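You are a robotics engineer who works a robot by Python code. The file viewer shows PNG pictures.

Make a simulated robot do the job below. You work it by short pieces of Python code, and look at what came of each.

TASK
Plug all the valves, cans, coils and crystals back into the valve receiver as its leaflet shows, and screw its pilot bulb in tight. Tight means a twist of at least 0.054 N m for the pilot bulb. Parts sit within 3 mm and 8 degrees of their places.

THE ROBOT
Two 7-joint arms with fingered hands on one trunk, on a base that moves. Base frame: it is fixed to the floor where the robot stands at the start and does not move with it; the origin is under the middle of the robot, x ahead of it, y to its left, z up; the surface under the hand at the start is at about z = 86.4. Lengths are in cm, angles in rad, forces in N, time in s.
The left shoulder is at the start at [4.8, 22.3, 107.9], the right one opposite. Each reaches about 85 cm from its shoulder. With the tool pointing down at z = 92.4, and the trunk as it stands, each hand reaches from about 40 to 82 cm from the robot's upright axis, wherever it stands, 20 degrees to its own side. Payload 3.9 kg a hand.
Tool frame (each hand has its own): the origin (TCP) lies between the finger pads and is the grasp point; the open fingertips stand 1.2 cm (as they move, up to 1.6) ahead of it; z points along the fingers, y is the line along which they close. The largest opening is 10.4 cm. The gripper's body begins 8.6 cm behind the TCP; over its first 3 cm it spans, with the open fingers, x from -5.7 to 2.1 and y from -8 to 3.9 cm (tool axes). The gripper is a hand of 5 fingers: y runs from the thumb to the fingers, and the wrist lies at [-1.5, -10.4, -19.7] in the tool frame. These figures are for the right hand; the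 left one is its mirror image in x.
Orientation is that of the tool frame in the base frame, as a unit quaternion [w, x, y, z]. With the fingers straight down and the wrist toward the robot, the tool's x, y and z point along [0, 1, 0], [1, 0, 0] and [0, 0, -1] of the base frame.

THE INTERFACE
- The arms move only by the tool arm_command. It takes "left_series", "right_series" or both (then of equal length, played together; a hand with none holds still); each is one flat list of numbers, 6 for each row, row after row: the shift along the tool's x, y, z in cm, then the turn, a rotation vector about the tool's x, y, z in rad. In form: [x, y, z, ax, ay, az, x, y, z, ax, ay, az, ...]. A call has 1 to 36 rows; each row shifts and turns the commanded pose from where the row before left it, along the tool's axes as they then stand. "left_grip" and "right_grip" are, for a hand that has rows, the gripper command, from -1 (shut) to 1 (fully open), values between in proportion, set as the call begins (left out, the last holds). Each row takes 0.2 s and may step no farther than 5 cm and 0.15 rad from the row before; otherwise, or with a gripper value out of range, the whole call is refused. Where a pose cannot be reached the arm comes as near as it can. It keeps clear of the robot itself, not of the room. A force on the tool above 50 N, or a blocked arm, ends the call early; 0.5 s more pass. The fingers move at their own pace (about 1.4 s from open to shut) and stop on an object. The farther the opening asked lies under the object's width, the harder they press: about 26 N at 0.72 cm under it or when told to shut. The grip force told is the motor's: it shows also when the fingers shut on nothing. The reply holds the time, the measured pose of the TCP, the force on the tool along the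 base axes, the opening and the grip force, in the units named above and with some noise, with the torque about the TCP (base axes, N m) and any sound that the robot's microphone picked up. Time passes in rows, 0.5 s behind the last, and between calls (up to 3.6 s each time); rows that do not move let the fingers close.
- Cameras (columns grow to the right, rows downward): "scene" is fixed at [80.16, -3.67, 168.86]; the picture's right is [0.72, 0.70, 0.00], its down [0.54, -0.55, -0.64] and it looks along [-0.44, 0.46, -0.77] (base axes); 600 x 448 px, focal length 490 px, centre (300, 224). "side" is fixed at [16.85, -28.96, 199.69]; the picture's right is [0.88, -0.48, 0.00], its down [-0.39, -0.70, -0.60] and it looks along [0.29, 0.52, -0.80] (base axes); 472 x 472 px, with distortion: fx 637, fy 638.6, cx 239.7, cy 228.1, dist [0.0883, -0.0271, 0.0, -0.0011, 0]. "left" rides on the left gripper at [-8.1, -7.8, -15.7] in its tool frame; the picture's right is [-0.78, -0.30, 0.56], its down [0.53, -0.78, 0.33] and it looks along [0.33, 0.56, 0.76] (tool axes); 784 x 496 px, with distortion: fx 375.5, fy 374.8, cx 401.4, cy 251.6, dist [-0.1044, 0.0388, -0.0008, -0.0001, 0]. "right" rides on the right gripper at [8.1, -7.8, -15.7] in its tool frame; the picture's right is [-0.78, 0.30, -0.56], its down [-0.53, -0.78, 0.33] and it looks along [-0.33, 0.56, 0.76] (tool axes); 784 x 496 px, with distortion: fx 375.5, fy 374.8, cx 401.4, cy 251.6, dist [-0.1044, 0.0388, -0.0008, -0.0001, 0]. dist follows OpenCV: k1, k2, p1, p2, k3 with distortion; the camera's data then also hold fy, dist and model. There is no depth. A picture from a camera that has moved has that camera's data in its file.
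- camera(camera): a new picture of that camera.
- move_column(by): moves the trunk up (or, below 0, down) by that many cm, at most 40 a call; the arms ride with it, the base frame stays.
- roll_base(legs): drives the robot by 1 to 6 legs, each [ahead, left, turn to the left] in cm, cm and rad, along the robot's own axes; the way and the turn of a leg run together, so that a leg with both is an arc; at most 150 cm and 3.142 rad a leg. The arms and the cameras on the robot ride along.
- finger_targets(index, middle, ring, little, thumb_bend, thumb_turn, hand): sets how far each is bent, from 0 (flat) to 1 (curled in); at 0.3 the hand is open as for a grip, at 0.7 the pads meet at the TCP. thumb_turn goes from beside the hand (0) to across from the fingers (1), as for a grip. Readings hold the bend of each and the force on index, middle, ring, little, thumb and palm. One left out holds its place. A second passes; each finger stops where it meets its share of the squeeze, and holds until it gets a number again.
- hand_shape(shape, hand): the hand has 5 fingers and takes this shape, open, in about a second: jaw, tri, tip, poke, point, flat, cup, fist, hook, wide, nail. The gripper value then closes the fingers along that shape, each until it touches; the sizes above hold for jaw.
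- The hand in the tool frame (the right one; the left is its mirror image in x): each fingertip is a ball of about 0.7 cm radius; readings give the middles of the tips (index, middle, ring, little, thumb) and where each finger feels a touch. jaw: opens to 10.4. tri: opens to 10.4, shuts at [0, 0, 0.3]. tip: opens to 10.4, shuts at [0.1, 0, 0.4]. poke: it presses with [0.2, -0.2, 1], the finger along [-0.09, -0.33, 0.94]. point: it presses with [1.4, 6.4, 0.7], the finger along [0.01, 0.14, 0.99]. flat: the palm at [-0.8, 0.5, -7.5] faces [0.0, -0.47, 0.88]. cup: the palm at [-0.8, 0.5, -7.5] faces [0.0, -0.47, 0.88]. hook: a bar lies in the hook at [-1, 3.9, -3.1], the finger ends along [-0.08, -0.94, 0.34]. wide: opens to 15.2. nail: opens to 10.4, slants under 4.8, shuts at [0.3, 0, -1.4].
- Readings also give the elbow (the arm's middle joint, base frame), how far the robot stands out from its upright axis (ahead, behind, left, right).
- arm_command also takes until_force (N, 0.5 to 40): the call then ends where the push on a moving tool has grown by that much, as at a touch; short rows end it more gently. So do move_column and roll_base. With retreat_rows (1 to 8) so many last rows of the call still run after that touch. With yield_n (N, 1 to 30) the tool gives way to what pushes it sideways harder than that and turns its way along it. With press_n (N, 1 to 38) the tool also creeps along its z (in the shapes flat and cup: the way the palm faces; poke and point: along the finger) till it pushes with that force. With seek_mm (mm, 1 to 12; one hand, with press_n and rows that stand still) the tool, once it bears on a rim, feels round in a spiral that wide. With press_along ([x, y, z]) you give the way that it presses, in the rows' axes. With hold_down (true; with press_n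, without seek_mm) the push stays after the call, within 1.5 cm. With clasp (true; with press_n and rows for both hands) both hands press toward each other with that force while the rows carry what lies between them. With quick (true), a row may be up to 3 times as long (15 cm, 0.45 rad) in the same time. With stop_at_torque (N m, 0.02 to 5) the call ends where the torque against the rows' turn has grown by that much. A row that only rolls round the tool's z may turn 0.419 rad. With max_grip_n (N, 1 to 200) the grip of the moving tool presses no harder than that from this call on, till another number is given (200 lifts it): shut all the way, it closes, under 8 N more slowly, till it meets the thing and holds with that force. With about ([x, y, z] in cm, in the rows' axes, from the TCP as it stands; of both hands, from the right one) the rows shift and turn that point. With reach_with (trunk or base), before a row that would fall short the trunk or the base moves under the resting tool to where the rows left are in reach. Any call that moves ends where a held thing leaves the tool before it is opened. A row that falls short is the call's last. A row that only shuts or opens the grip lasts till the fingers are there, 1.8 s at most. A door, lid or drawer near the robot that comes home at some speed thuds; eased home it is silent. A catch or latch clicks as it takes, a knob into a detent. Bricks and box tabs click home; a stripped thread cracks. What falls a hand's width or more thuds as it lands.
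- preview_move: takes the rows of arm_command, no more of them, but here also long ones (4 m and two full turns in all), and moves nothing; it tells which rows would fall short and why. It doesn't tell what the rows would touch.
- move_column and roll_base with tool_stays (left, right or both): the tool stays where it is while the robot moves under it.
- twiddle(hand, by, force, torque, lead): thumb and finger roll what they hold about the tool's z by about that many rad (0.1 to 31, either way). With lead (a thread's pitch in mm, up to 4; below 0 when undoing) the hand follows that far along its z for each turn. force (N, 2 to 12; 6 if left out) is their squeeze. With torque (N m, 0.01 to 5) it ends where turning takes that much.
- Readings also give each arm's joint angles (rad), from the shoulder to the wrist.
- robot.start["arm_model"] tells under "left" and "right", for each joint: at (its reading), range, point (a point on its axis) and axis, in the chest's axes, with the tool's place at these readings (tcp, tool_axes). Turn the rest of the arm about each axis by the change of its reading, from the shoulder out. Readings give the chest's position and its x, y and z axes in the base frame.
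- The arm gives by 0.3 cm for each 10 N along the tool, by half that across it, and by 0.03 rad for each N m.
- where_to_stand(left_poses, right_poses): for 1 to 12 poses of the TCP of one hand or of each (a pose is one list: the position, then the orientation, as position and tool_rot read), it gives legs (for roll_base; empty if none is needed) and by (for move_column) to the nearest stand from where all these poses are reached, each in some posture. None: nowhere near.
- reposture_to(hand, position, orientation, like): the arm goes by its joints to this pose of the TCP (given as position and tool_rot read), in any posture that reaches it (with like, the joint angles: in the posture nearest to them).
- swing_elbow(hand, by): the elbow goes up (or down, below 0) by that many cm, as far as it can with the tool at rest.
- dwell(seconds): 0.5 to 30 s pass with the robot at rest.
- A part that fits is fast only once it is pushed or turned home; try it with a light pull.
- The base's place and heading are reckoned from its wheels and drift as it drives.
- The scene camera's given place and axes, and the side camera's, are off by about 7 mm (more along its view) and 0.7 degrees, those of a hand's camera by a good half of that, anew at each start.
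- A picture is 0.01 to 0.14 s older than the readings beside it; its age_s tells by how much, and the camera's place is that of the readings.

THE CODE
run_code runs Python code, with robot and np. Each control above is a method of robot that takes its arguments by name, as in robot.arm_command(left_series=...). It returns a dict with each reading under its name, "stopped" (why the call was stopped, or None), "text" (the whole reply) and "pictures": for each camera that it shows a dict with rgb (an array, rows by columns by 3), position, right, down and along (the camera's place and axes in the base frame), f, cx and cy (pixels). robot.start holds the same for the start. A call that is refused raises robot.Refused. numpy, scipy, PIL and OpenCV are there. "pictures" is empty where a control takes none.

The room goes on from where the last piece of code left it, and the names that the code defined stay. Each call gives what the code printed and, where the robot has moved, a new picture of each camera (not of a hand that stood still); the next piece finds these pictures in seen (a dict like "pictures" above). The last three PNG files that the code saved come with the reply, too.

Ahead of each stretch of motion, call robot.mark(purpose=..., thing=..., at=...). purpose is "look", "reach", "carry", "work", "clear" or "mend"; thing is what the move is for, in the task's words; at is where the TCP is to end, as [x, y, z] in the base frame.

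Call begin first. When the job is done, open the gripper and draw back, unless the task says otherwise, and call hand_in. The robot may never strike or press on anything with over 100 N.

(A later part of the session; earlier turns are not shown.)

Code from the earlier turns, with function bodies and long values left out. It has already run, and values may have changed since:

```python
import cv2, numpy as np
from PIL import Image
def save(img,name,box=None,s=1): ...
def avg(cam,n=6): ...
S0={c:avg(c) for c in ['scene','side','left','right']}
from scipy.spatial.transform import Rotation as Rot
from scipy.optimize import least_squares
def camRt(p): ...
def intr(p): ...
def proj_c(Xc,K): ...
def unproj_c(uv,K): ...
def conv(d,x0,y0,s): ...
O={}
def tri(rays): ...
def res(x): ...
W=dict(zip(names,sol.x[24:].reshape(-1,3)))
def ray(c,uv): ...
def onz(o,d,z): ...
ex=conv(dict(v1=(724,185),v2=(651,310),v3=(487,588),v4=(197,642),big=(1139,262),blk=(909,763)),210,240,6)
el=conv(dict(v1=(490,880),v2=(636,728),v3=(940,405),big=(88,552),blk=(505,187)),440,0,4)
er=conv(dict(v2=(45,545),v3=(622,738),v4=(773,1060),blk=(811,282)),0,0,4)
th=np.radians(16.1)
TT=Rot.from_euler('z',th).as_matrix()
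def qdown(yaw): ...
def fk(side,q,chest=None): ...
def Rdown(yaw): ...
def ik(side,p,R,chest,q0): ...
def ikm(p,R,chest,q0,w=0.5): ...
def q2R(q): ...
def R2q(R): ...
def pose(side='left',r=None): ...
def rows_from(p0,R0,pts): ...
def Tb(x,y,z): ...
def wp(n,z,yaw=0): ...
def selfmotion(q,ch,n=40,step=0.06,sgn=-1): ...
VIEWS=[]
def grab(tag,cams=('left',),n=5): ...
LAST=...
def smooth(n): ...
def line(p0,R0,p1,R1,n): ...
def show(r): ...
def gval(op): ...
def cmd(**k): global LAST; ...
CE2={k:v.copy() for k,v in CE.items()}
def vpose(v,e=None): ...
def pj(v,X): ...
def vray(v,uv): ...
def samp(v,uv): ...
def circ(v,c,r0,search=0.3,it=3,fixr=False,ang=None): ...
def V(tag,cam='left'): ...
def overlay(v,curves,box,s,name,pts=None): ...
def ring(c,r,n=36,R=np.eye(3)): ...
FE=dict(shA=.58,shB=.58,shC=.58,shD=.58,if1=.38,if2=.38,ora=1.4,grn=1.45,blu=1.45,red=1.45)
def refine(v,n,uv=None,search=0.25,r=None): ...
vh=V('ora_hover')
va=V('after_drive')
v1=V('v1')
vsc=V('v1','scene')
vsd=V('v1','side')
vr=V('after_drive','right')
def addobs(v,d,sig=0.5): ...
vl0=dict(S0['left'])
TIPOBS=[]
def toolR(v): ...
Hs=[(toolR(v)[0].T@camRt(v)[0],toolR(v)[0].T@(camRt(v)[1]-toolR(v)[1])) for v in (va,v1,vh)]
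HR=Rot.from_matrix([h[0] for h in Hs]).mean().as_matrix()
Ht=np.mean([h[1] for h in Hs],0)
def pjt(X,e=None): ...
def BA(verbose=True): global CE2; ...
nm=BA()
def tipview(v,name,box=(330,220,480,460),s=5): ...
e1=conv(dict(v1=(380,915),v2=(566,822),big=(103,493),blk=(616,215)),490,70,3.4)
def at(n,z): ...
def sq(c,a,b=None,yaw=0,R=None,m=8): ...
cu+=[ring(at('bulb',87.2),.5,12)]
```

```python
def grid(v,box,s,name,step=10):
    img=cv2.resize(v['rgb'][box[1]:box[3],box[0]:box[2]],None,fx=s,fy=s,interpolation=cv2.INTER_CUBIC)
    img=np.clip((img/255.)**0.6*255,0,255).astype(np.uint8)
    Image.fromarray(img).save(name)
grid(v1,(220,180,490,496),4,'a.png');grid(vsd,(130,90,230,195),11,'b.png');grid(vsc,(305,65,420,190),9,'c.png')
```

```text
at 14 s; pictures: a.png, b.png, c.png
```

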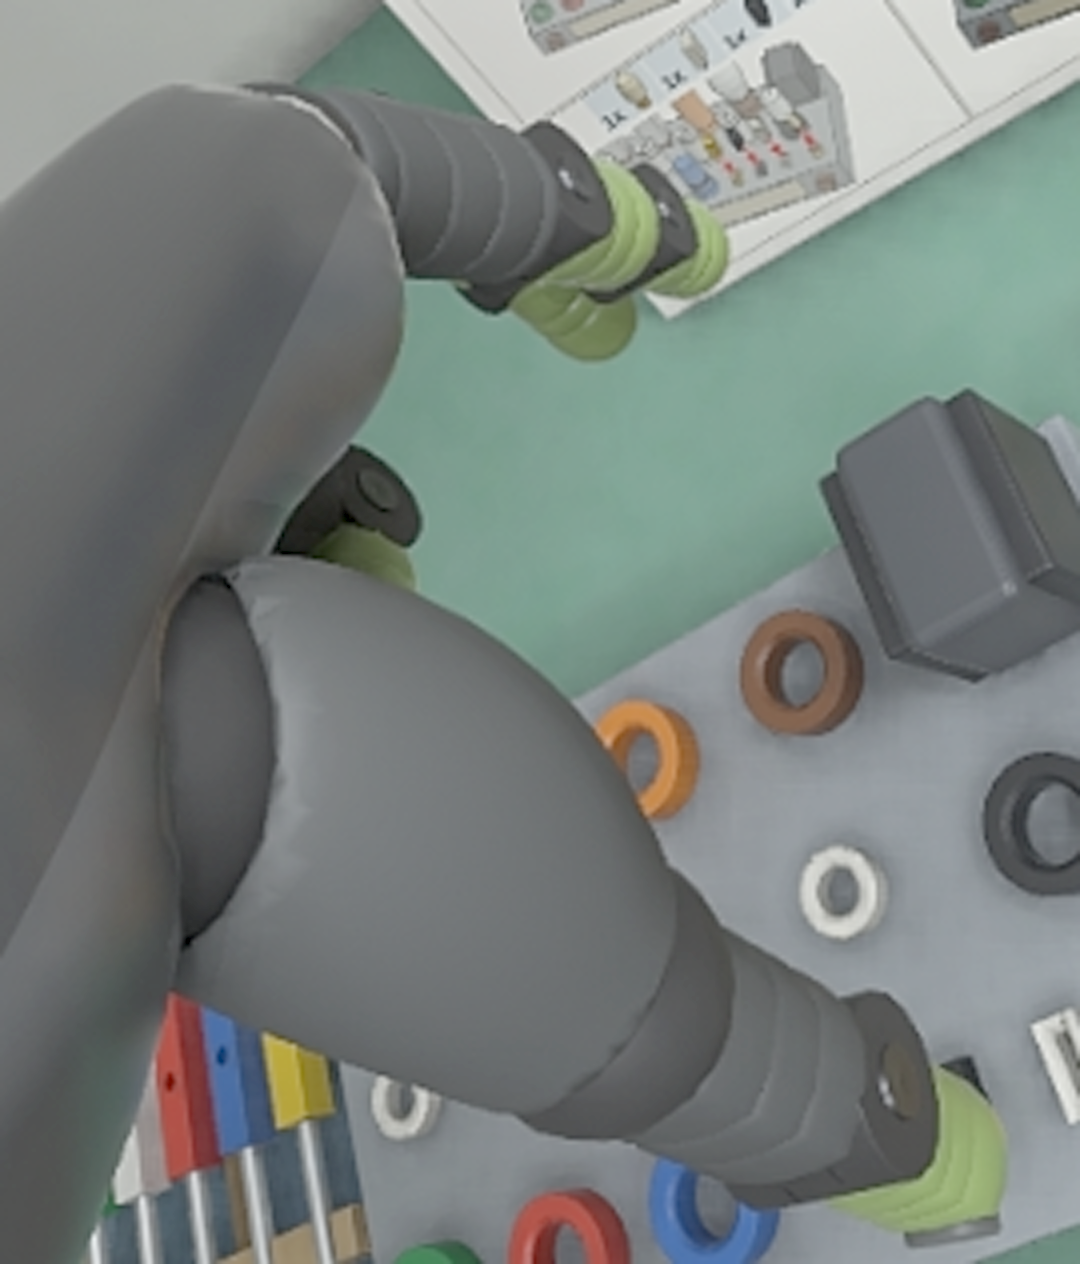

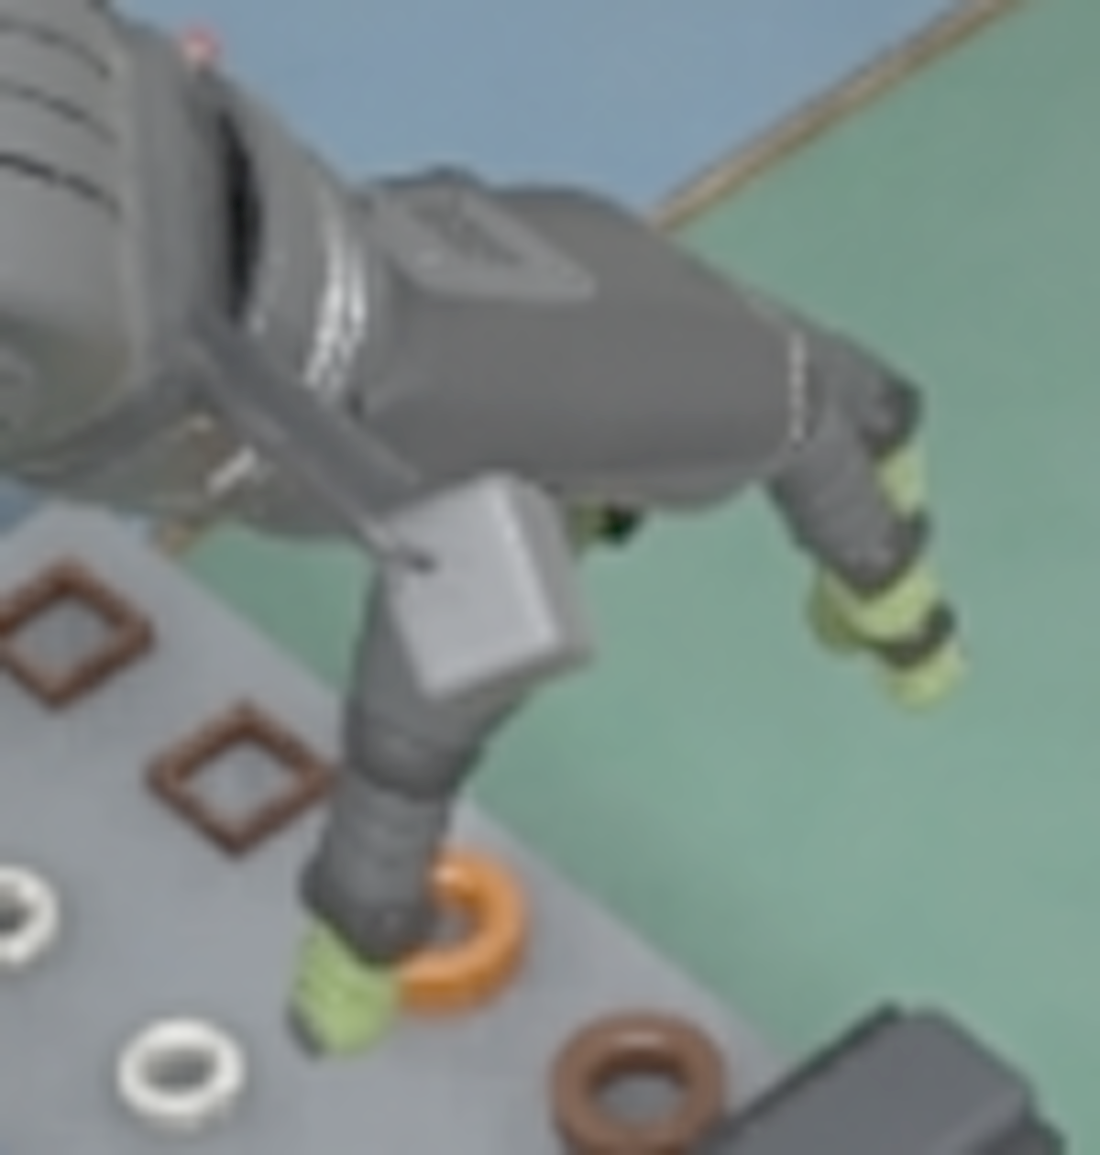

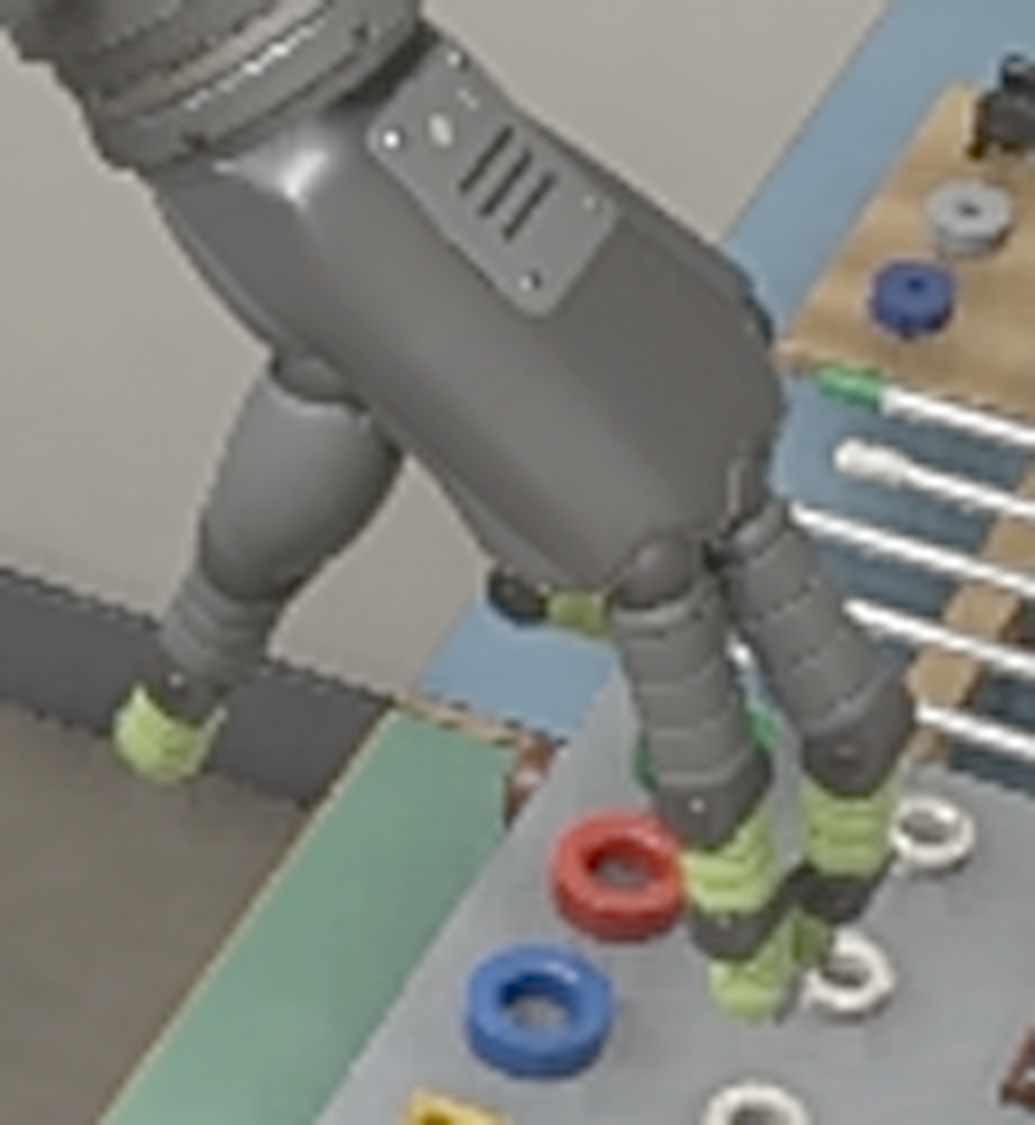

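```python
def toolpose(v):
    R,t=camRt(v);Rt=R@HR.T;return Rt,t-Rt@Ht
Rt,pt=toolpose(v1)
L=conv(dict(iPIP=(548,205),iDIP=(650,232),rPIP=(358,515),tIP=(850,1100),tMCP=(630,990),tCMC=(210,760)),220,180,4)
Sc=conv(dict(iMCP=(655,575),iPIP=(712,800),iDIP=(735,925),itip=(750,985),mMCP=(755,530),mPIP=(858,735),mDIP=(832,885),tIP=(200,690),tMCP=(240,560),tCMC=(330,380),ttip=(160,740),rDIP=(518,595)),305,65,9)
Sd=conv(dict(iPIP=(875,545),iDIP=(915,630),mPIP=(875,405),tIP=(370,895),tMCP=(405,760),rPIP=(615,520),ttip=(340,1005),itip=(920,668),iMCP=(800,440),mMCP=(800,340)),130,90,11)
for n in sorted(set(L)|set(Sc)):
    rs=[vray(v,d[n]) for v,d in((v1,L),(vsc,Sc),(vsd,Sd)) if n in d]
    if len(rs)>1: print(n,Rt.T@(tri(rs)-pt))
    if n[0]=='r':
        for o,d in rs:
            o=Rt.T@(o-pt);d=Rt.T@d;print('  ',n,o+d*(2.7-o[0])/d[0])
# half-closed fingers, hover view
Rt,pt=toolpose(vh);vsh=V('ora_hover','scene')
L=conv(dict(iPIP=(385,315),iDIP=(470,385),tIP=(565,905),tMCP=(410,900)),230,130,3)
Sc=conv(dict(iPIP=(552,790),iDIP=(527,835),tIP=(285,680),tMCP=(295,630)),300,170,5)
for n in L: print(n,Rt.T@(tri([vray(vh,L[n]),vray(vsh,Sc[n])])-pt))
```

```text
iDIP [-1.25  5.45 -1.02]
iMCP [-1.46  3.07 -7.59]
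iPIP [-1.27  4.68 -3.52]
itip [-1.01  5.86  0.33]
mMCP [-0.24  4.24 -8.08]
mPIP [ 0.52  6.46 -4.33]
   rDIP [ 2.7  -0.45 -3.14]
rPIP [ 0.63  0.91 -5.43]
   rPIP [ 2.7   2.57 -3.21]
   rPIP [ 2.7   2.62 -2.74]
tCMC [-0.91 -2.85 -9.2 ]
tIP [-0.21 -5.21 -1.51]
tMCP [-0.53 -4.38 -4.74]
ttip [-0.02 -5.96  0.28]
iPIP [-1.31  4.41 -3.38]
iDIP [-1.27  4.18 -0.75]
tIP [-0.08 -4.27 -1.12]
tMCP [-0.51 -4.15 -4.92]
at 14 s; pictures: none, as the robot has not moved
```

```python
def cur():
    p,R=pose()
    if 'left' in LAST.get('pictures',{}):
        R2,p2=toolpose(LAST['pictures']['left'])
        p=(p+p2)/2;R=Rot.from_matrix([R,R2]).mean().as_matrix()
    return p,R
def path(p0,R0,wps,vmax=3.5,v0=0.6,v1=0.5,acc=0.9,rnd=2.0,wmax=0.11):
    """wps: list of (pos,R); corners rounded; returns list of (pos,R), one per row"""
    P=[np.array(p0,float)]+[np.array(w[0],float) for w in wps];Rs=[R0]+[w[1] for w in wps]
    pts=[P[0]];us=[0.]
    for i in range(1,len(P)):
        if i<len(P)-1:
            a=P[i-1]-P[i];b=P[i+1]-P[i];la=np.linalg.norm(a);lb=np.linalg.norm(b)
            rr=rnd[i-1] if hasattr(rnd,'__len__') else rnd
            da=min(rr,la*(.5 if i>1 else .9));db=min(rr,lb*(.5 if i<len(P)-2 else .9))
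            A=P[i]+a/max(la,1e-9)*da;B=P[i]+b/max(lb,1e-9)*db;ua=i-da/max(la,1e-9);ub=i+db/max(lb,1e-9)
            for t in np.linspace(0,1,9): pts.append((1-t)**2*A+2*t*(1-t)*P[i]+t*t*B);us.append(ua+(ub-ua)*t)
        else: pts.append(P[i]);us.append(float(i))
    pts=np.array(pts);us=np.array(us)
    def Rat(u):
        i=min(int(u),len(P)-2);return Rs[i]@Rot.from_rotvec(Rot.from_matrix(Rs[i].T@Rs[i+1]).as_rotvec()*(u-i)).as_matrix()
    ug=np.unique(np.r_[np.linspace(0,len(P)-1,400),us]);Pg=np.stack([np.interp(ug,us,pts[:,k]) for k in range(3)],1)
    ang=np.array([Rot.from_matrix(Rs[i].T@Rs[i+1]).magnitude() for i in range(len(P)-1)])
    ds=np.maximum(np.linalg.norm(np.diff(Pg,axis=0),axis=1),np.diff(ug)*ang[np.minimum(ug[:-1].astype(int),len(ang)-1)]*vmax/wmax)+1e-9
    s=np.r_[0,np.cumsum(ds)];sm=(s[1:]+s[:-1])/2
    v=np.minimum(vmax,np.minimum(np.sqrt(v0**2+2*acc*sm),np.sqrt(v1**2+2*acc*(s[-1]-sm))))
    t=np.r_[0,np.cumsum(ds/v)];n=max(1,int(np.ceil(t[-1]-1e-6)))
    uk=np.interp(np.linspace(0,t[-1],n+1)[1:],t,ug)
    return [(np.array([np.interp(u,ug,Pg[:,k]) for k in range(3)]),Rat(u)) for u in uk]
def go(wps,pre=0,post=0,pk={},**k):
    p0,R0=cur();pts=path(p0,R0,wps,**pk)
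    rows=[0.]*6*pre+rows_from(p0,R0,pts)+[0.]*6*post
    assert len(rows)<=216,len(rows)/6
    pv=robot.preview_move(left_series=rows)['text']
    if 'every row is in reach' not in pv: print(pv);raise RuntimeError('reach')
    r=cmd(left_series=rows,**k);print('   rows',len(rows)//6,'err',(cur()[0]-wps[-1][0])@TT);return r
def mark(pu,thing,p): robot.mark(purpose=pu,thing=thing,at=[round(float(x),1) for x in p])
RD=Rdown(th)
tg=at('ora',92.8)+Tb(-0.08,0,0)
mark('reach','orange can',tg)
go([(at('ora',97)+Tb(-0.08,0,0),RD),(tg,RD)],pk=dict(vmax=2.0))
G=grab('ora_pre',('left','scene','side'))
overlay(G['left'],[ring(W['ora'],1.4),ring(at('ora',87.4),1.7)],(300,200,620,480),4,'a.png')
```

```text
t 15.4 stopped None T [68.67 12.08 92.88] tilt(T,deg) [ 0.16 -0.02 -0.  ] F [-1.55  0.03 -0.5 ] M [-0.02 -0.04  0.  ] gap 5.5 grip 0.1 [0.0, 0.0, 0.0, 0.0, 0.1, 0.0]
   tips [-0.93, 3.57, 0.4] [0.85, 3.53, 0.28] [0.03, -3.55, 0.31] q [1.382, 0.318, -1.335, 1.091, 0.81, -1.194, 0.913]
    ["left joints allow a turn about the tool's z of: [1.222, -1.047]"]
    {"left joints allow a turn about the tool's z of": [1.222, -1.047]}
   rows 6 err [-0.02 -0.12  0.08]
at 15 s; pictures: scene, left, side, a.png
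```

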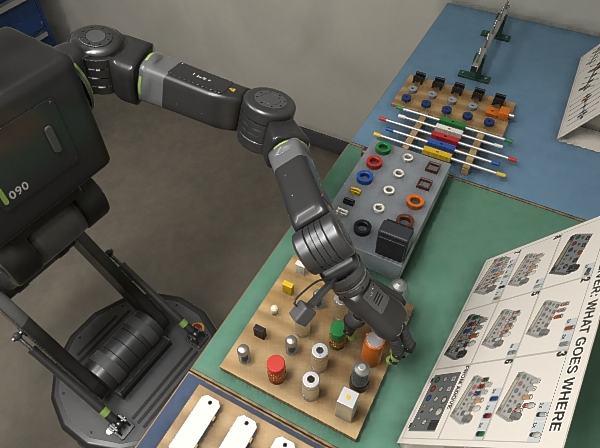

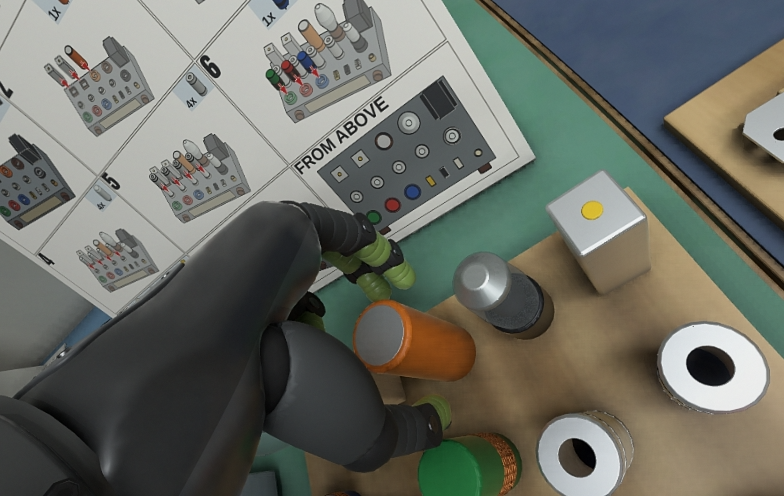

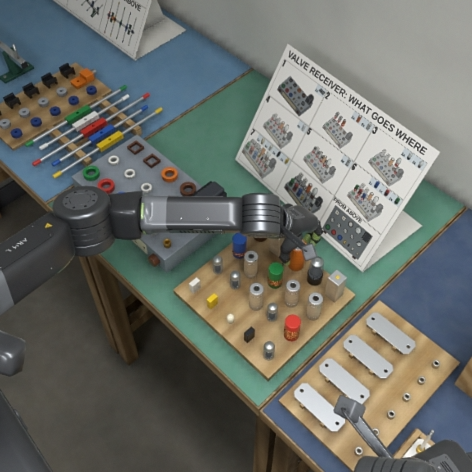

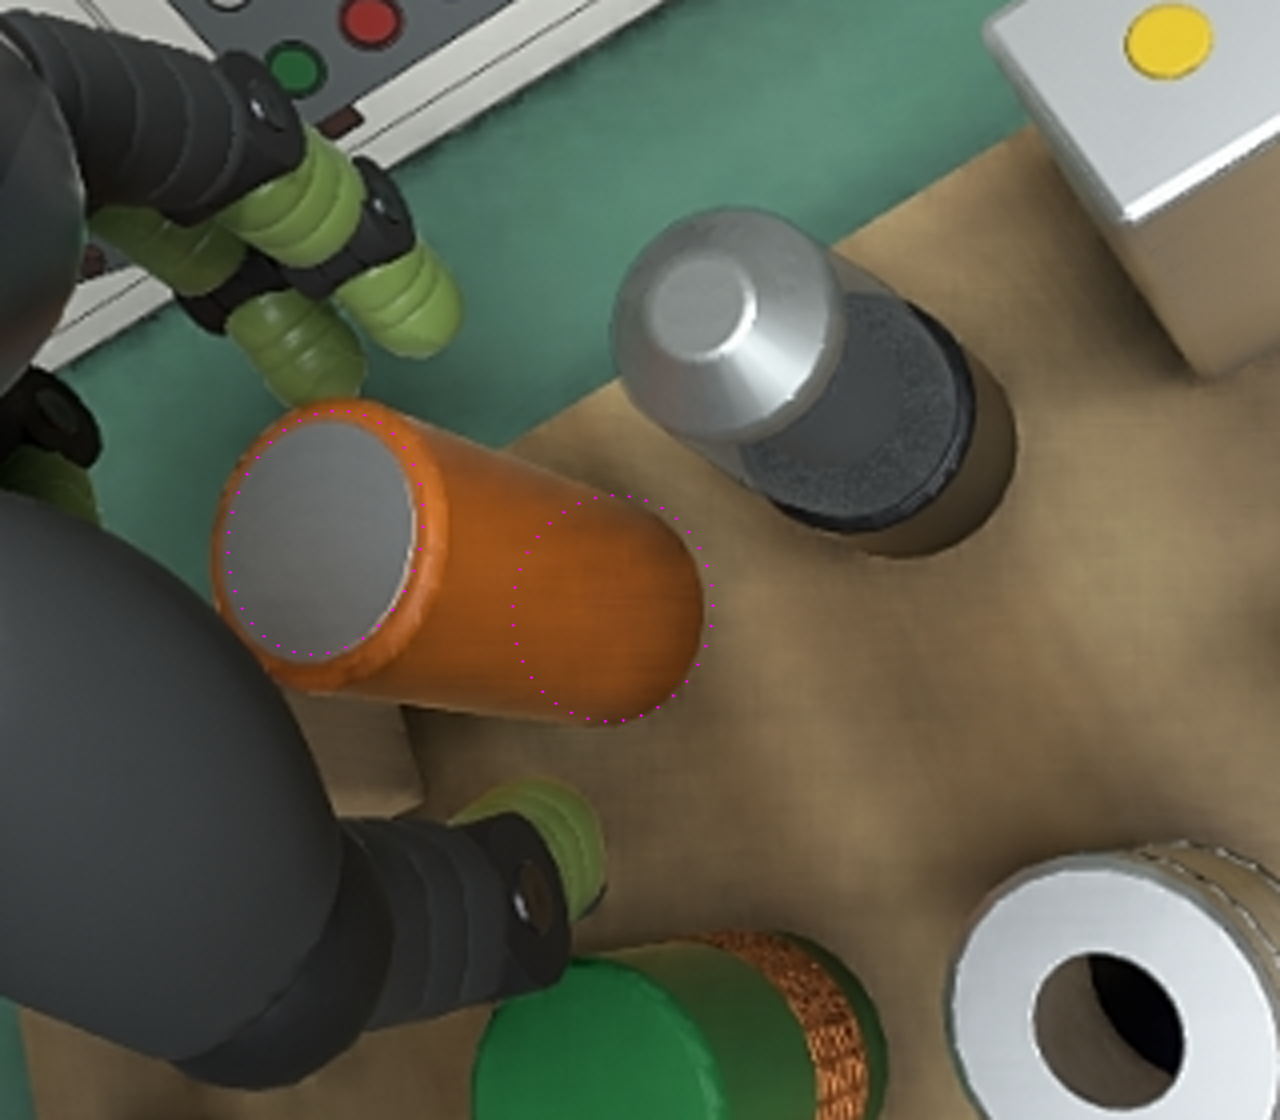

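```python
vp=G['left']
for n in ['ora','if2','shC','shD']: c,r_,e=refine(vp,n,search=0.2);print(n,(c-W[n])@TT,r_,e)
BA();print(W['ora']@TT,toolpose(vp)[1]@TT)
mark('reach','orange can',tg)
cmd(left_series=[0.]*6,left_grip=-1,max_grip_n=16)
G=grab('ora_shut',('left',))
overlay(G['left'],[ring(W['ora'],1.4),ring(at('ora',87.4),1.7)],(300,200,620,480),4,'a.png')
```

```text
ora [-0.05  0.12  0.  ] 1.4000168767733117 0.08445161317226176
if2 [-0.05  0.09  0.  ] 0.4099467918111523 0.09519453155007279
shC [-0.06  0.11  0.  ] 0.6072299630962308 0.10404060690743822
shD [-0.06  0.1   0.  ] 0.6067392415964744 0.021263554168901265
left [-0.06  0.06  0.18] [-0.04 -0.79  0.6 ]
right [-0.17 -0.2   0.17] [-0.01  0.01 -0.11]
scene [ 0.09 -0.29  0.36] [-0.25 -0.12  0.59]
side [-0.09 -0.14 -0.21] [-0.29 -0.13 -0.53]
after_drive left rms 0.54 [-0.01  0.07  0.03] [ 0.04 -0.01  0.04]
after_drive right rms 0.40
v1 left rms 0.65 [-0.01 -0.02 -0.02] [-0.02  0.02 -0.06]
v1 scene rms 0.43
v1 side rms 0.47
ora_hover left rms 0.21 [-0.01 -0.04  0.01] [-0.06  0.02  0.02]
start left rms 0.47 [0.04 0.12 0.07] [ 0.12 -0.13 -0.05]
ora_pre left rms 0.16 [ 0.02  0.01 -0.01] [ 0.02 -0.04  0.01]
[68.73 12.23 94.74] [68.57 12.17 92.89]
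t 17.2 stopped None T [68.69 12.09 92.89] tilt(T,deg) [ 0.16 -0.02 -0.  ] F [-0.47 -0.18 -0.1 ] M [-0.03  0.01 -0.02] gap 2.68 grip 15.5 [4.9, 5.5, 0.0, 0.0, 10.5, 0.1]
   tips [-0.94, 1.78, 0.37] [0.86, 2.05, 0.24] [0.06, -2.19, 0.28] q [1.382, 0.318, -1.335, 1.091, 0.808, -1.194, 0.913]
    ["left joints allow a turn about the tool's z of: [1.222, -1.047]"]
    {'left_mean force': [0.23, 0.36, 0.22], 'left_touch': [[-0.63, 1.46, 0.4], [0.75, 1.75, 0.42], None, None, [0.16, -1.64, 0.32]], 'right_mean force': [-0.12, 0.2, 0.03], "left joints allow a turn about the tool's z of": [1.222, -1.047]}
at 17 s; pictures: scene, left, side, a.png
```

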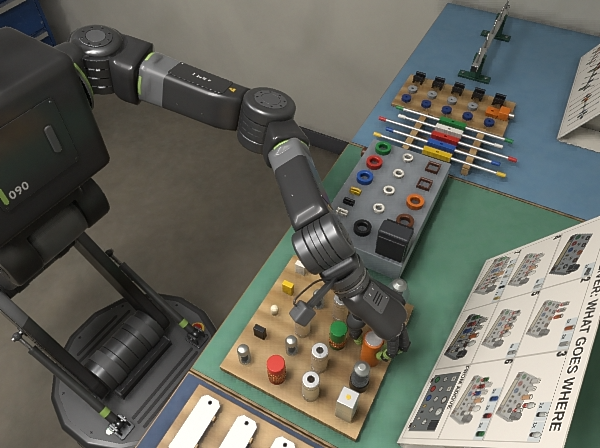

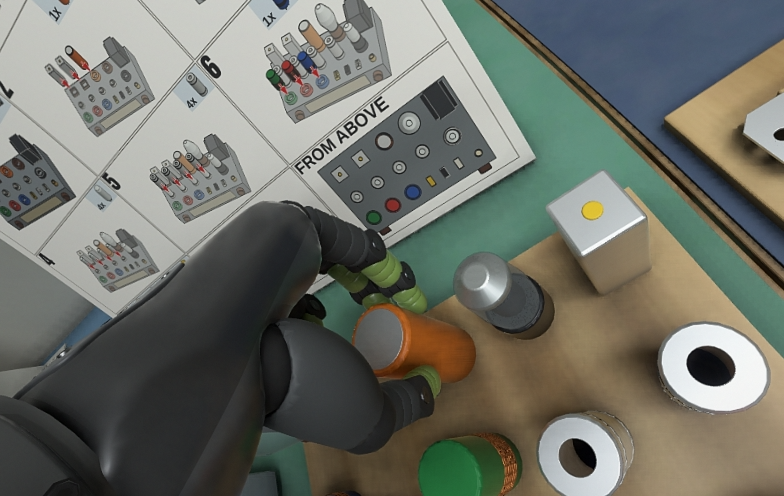

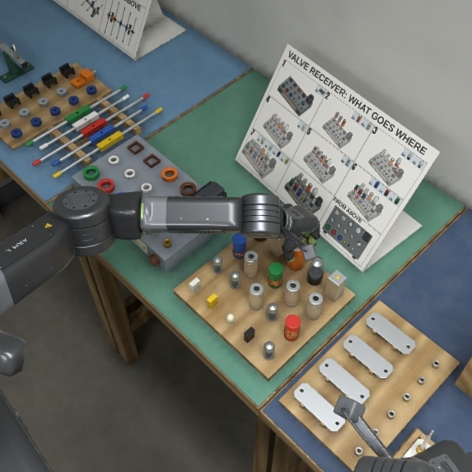

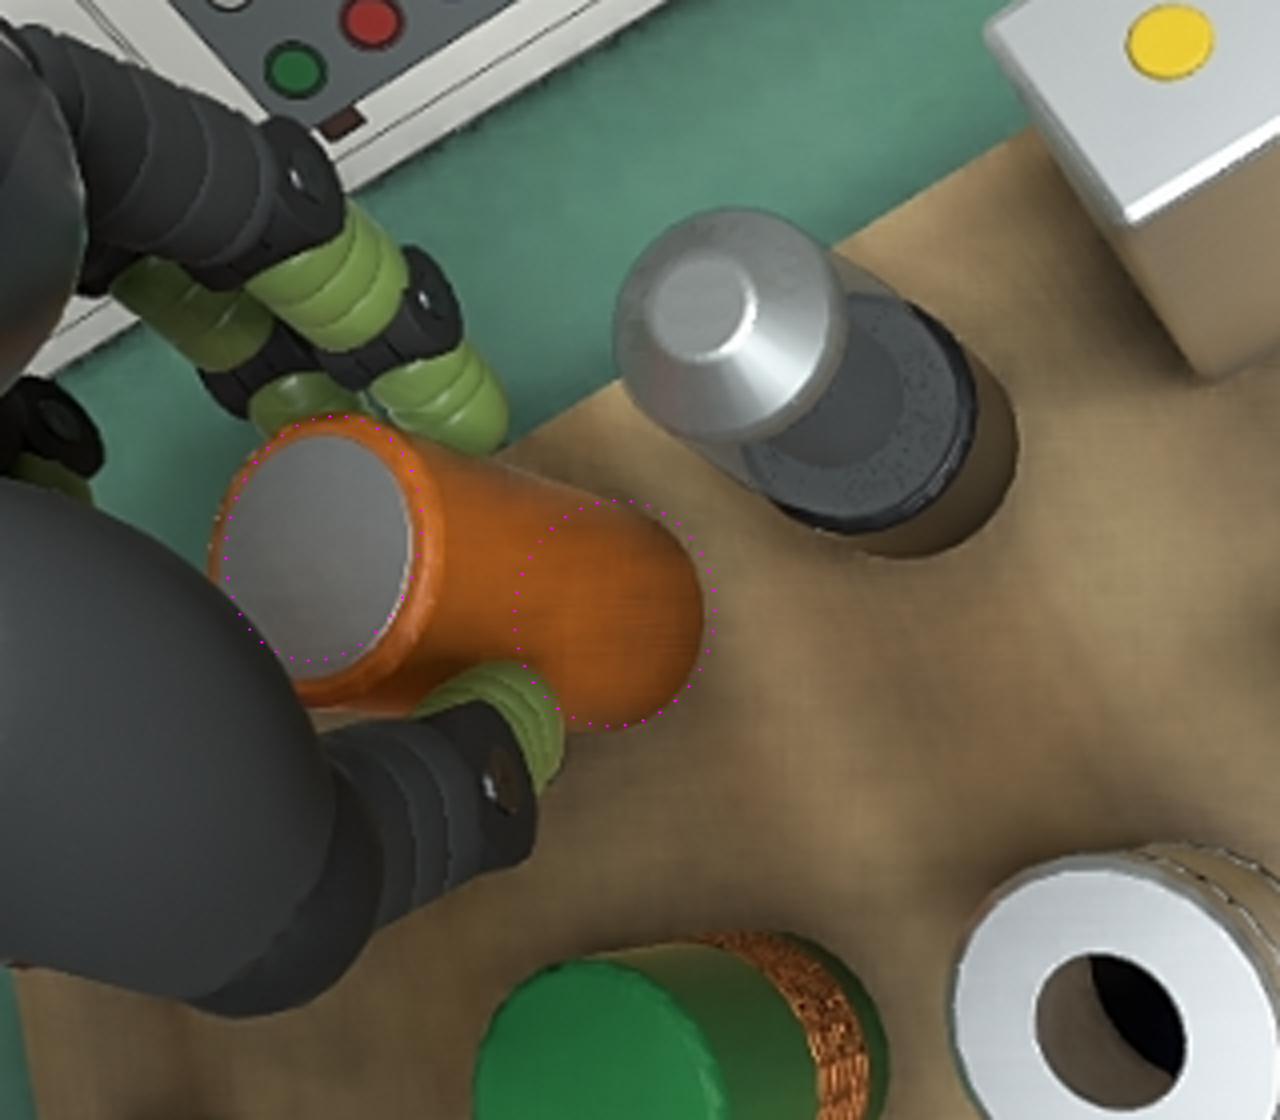

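```python
def show(r):
    p,R=pose('left',r)
    print('t',r['clock'],'stopped',r['stopped'],'T',p@TT,'tilt',np.degrees(Rot.from_matrix(TT.T@R@Rdown(0).T).as_rotvec()),'F',np.array(r['left_wrist_force'])@TT,'M',np.array(r['left_moment'])@TT,'gap',r['left_finger_gap'],'grip',r['left_grasp_force'],r['left_finger forces'])
    t=r['left_fingertips'];print('   tips',t[0],t[1],t[4],'q',r['left_joint angles'])
    extra=[l for l in r['text'].split('\n') if not l.startswith(('left_','right','left joints allow','clock','trunk','robot x','stands','chest'))]
    if extra: print('   ',extra)
    ex={k:r[k] for k in r if k not in robot.start and k!='pictures' and not k.startswith(('right','left joints allow'))}
    if ex: print('   ',ex)
print(toolpose(G['left'])[1]@TT)
p0,R0=cur()
hv=at('Sora',100.3)
mark('carry','orange can',hv)
go([(np.array([p0[0],p0[1],106.]),RD),(at('Sora',106),RD),(hv,RD)],pk=dict(vmax=3.5,v0=0.3,acc=0.6,rnd=[4,3]))
G=grab('ora_ins',('left','scene','side'))
save(G['left']['rgb'],'a.png',(300,180,700,496),3.4)
save(G['scene']['rgb'],'b.png',(340,110,470,260),7)
save(G['side']['rgb'],'c.png',(110,90,240,230),7)
```

```text
[68.58 12.18 92.91]
t 21.7 stopped None T [ 63.79  46.64 100.1 ] tilt [-0.16  0.02 -0.09] F [ 0.71 -0.41 -0.7 ] M [-0.01 -0.01 -0.03] gap 2.46 grip 15.8 [7.3, 8.6, 0.0, 0.1, 14.2, 0.0]
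   tips [-0.93, 1.7, 0.42] [0.86, 2.05, 0.24] [0.06, -2.19, 0.28] q [1.367, 1.059, -1.147, 1.311, 1.206, -1.131, 0.323]
    {'left_touch': [[-0.56, 1.42, 0.36], [0.82, 1.59, 0.25], None, None, [0.13, -1.64, 0.32]]}
   rows 20 err [-0.2  -0.05 -0.2 ]
at 22 s; pictures: scene, left, side, a.png, b.png, c.png
```

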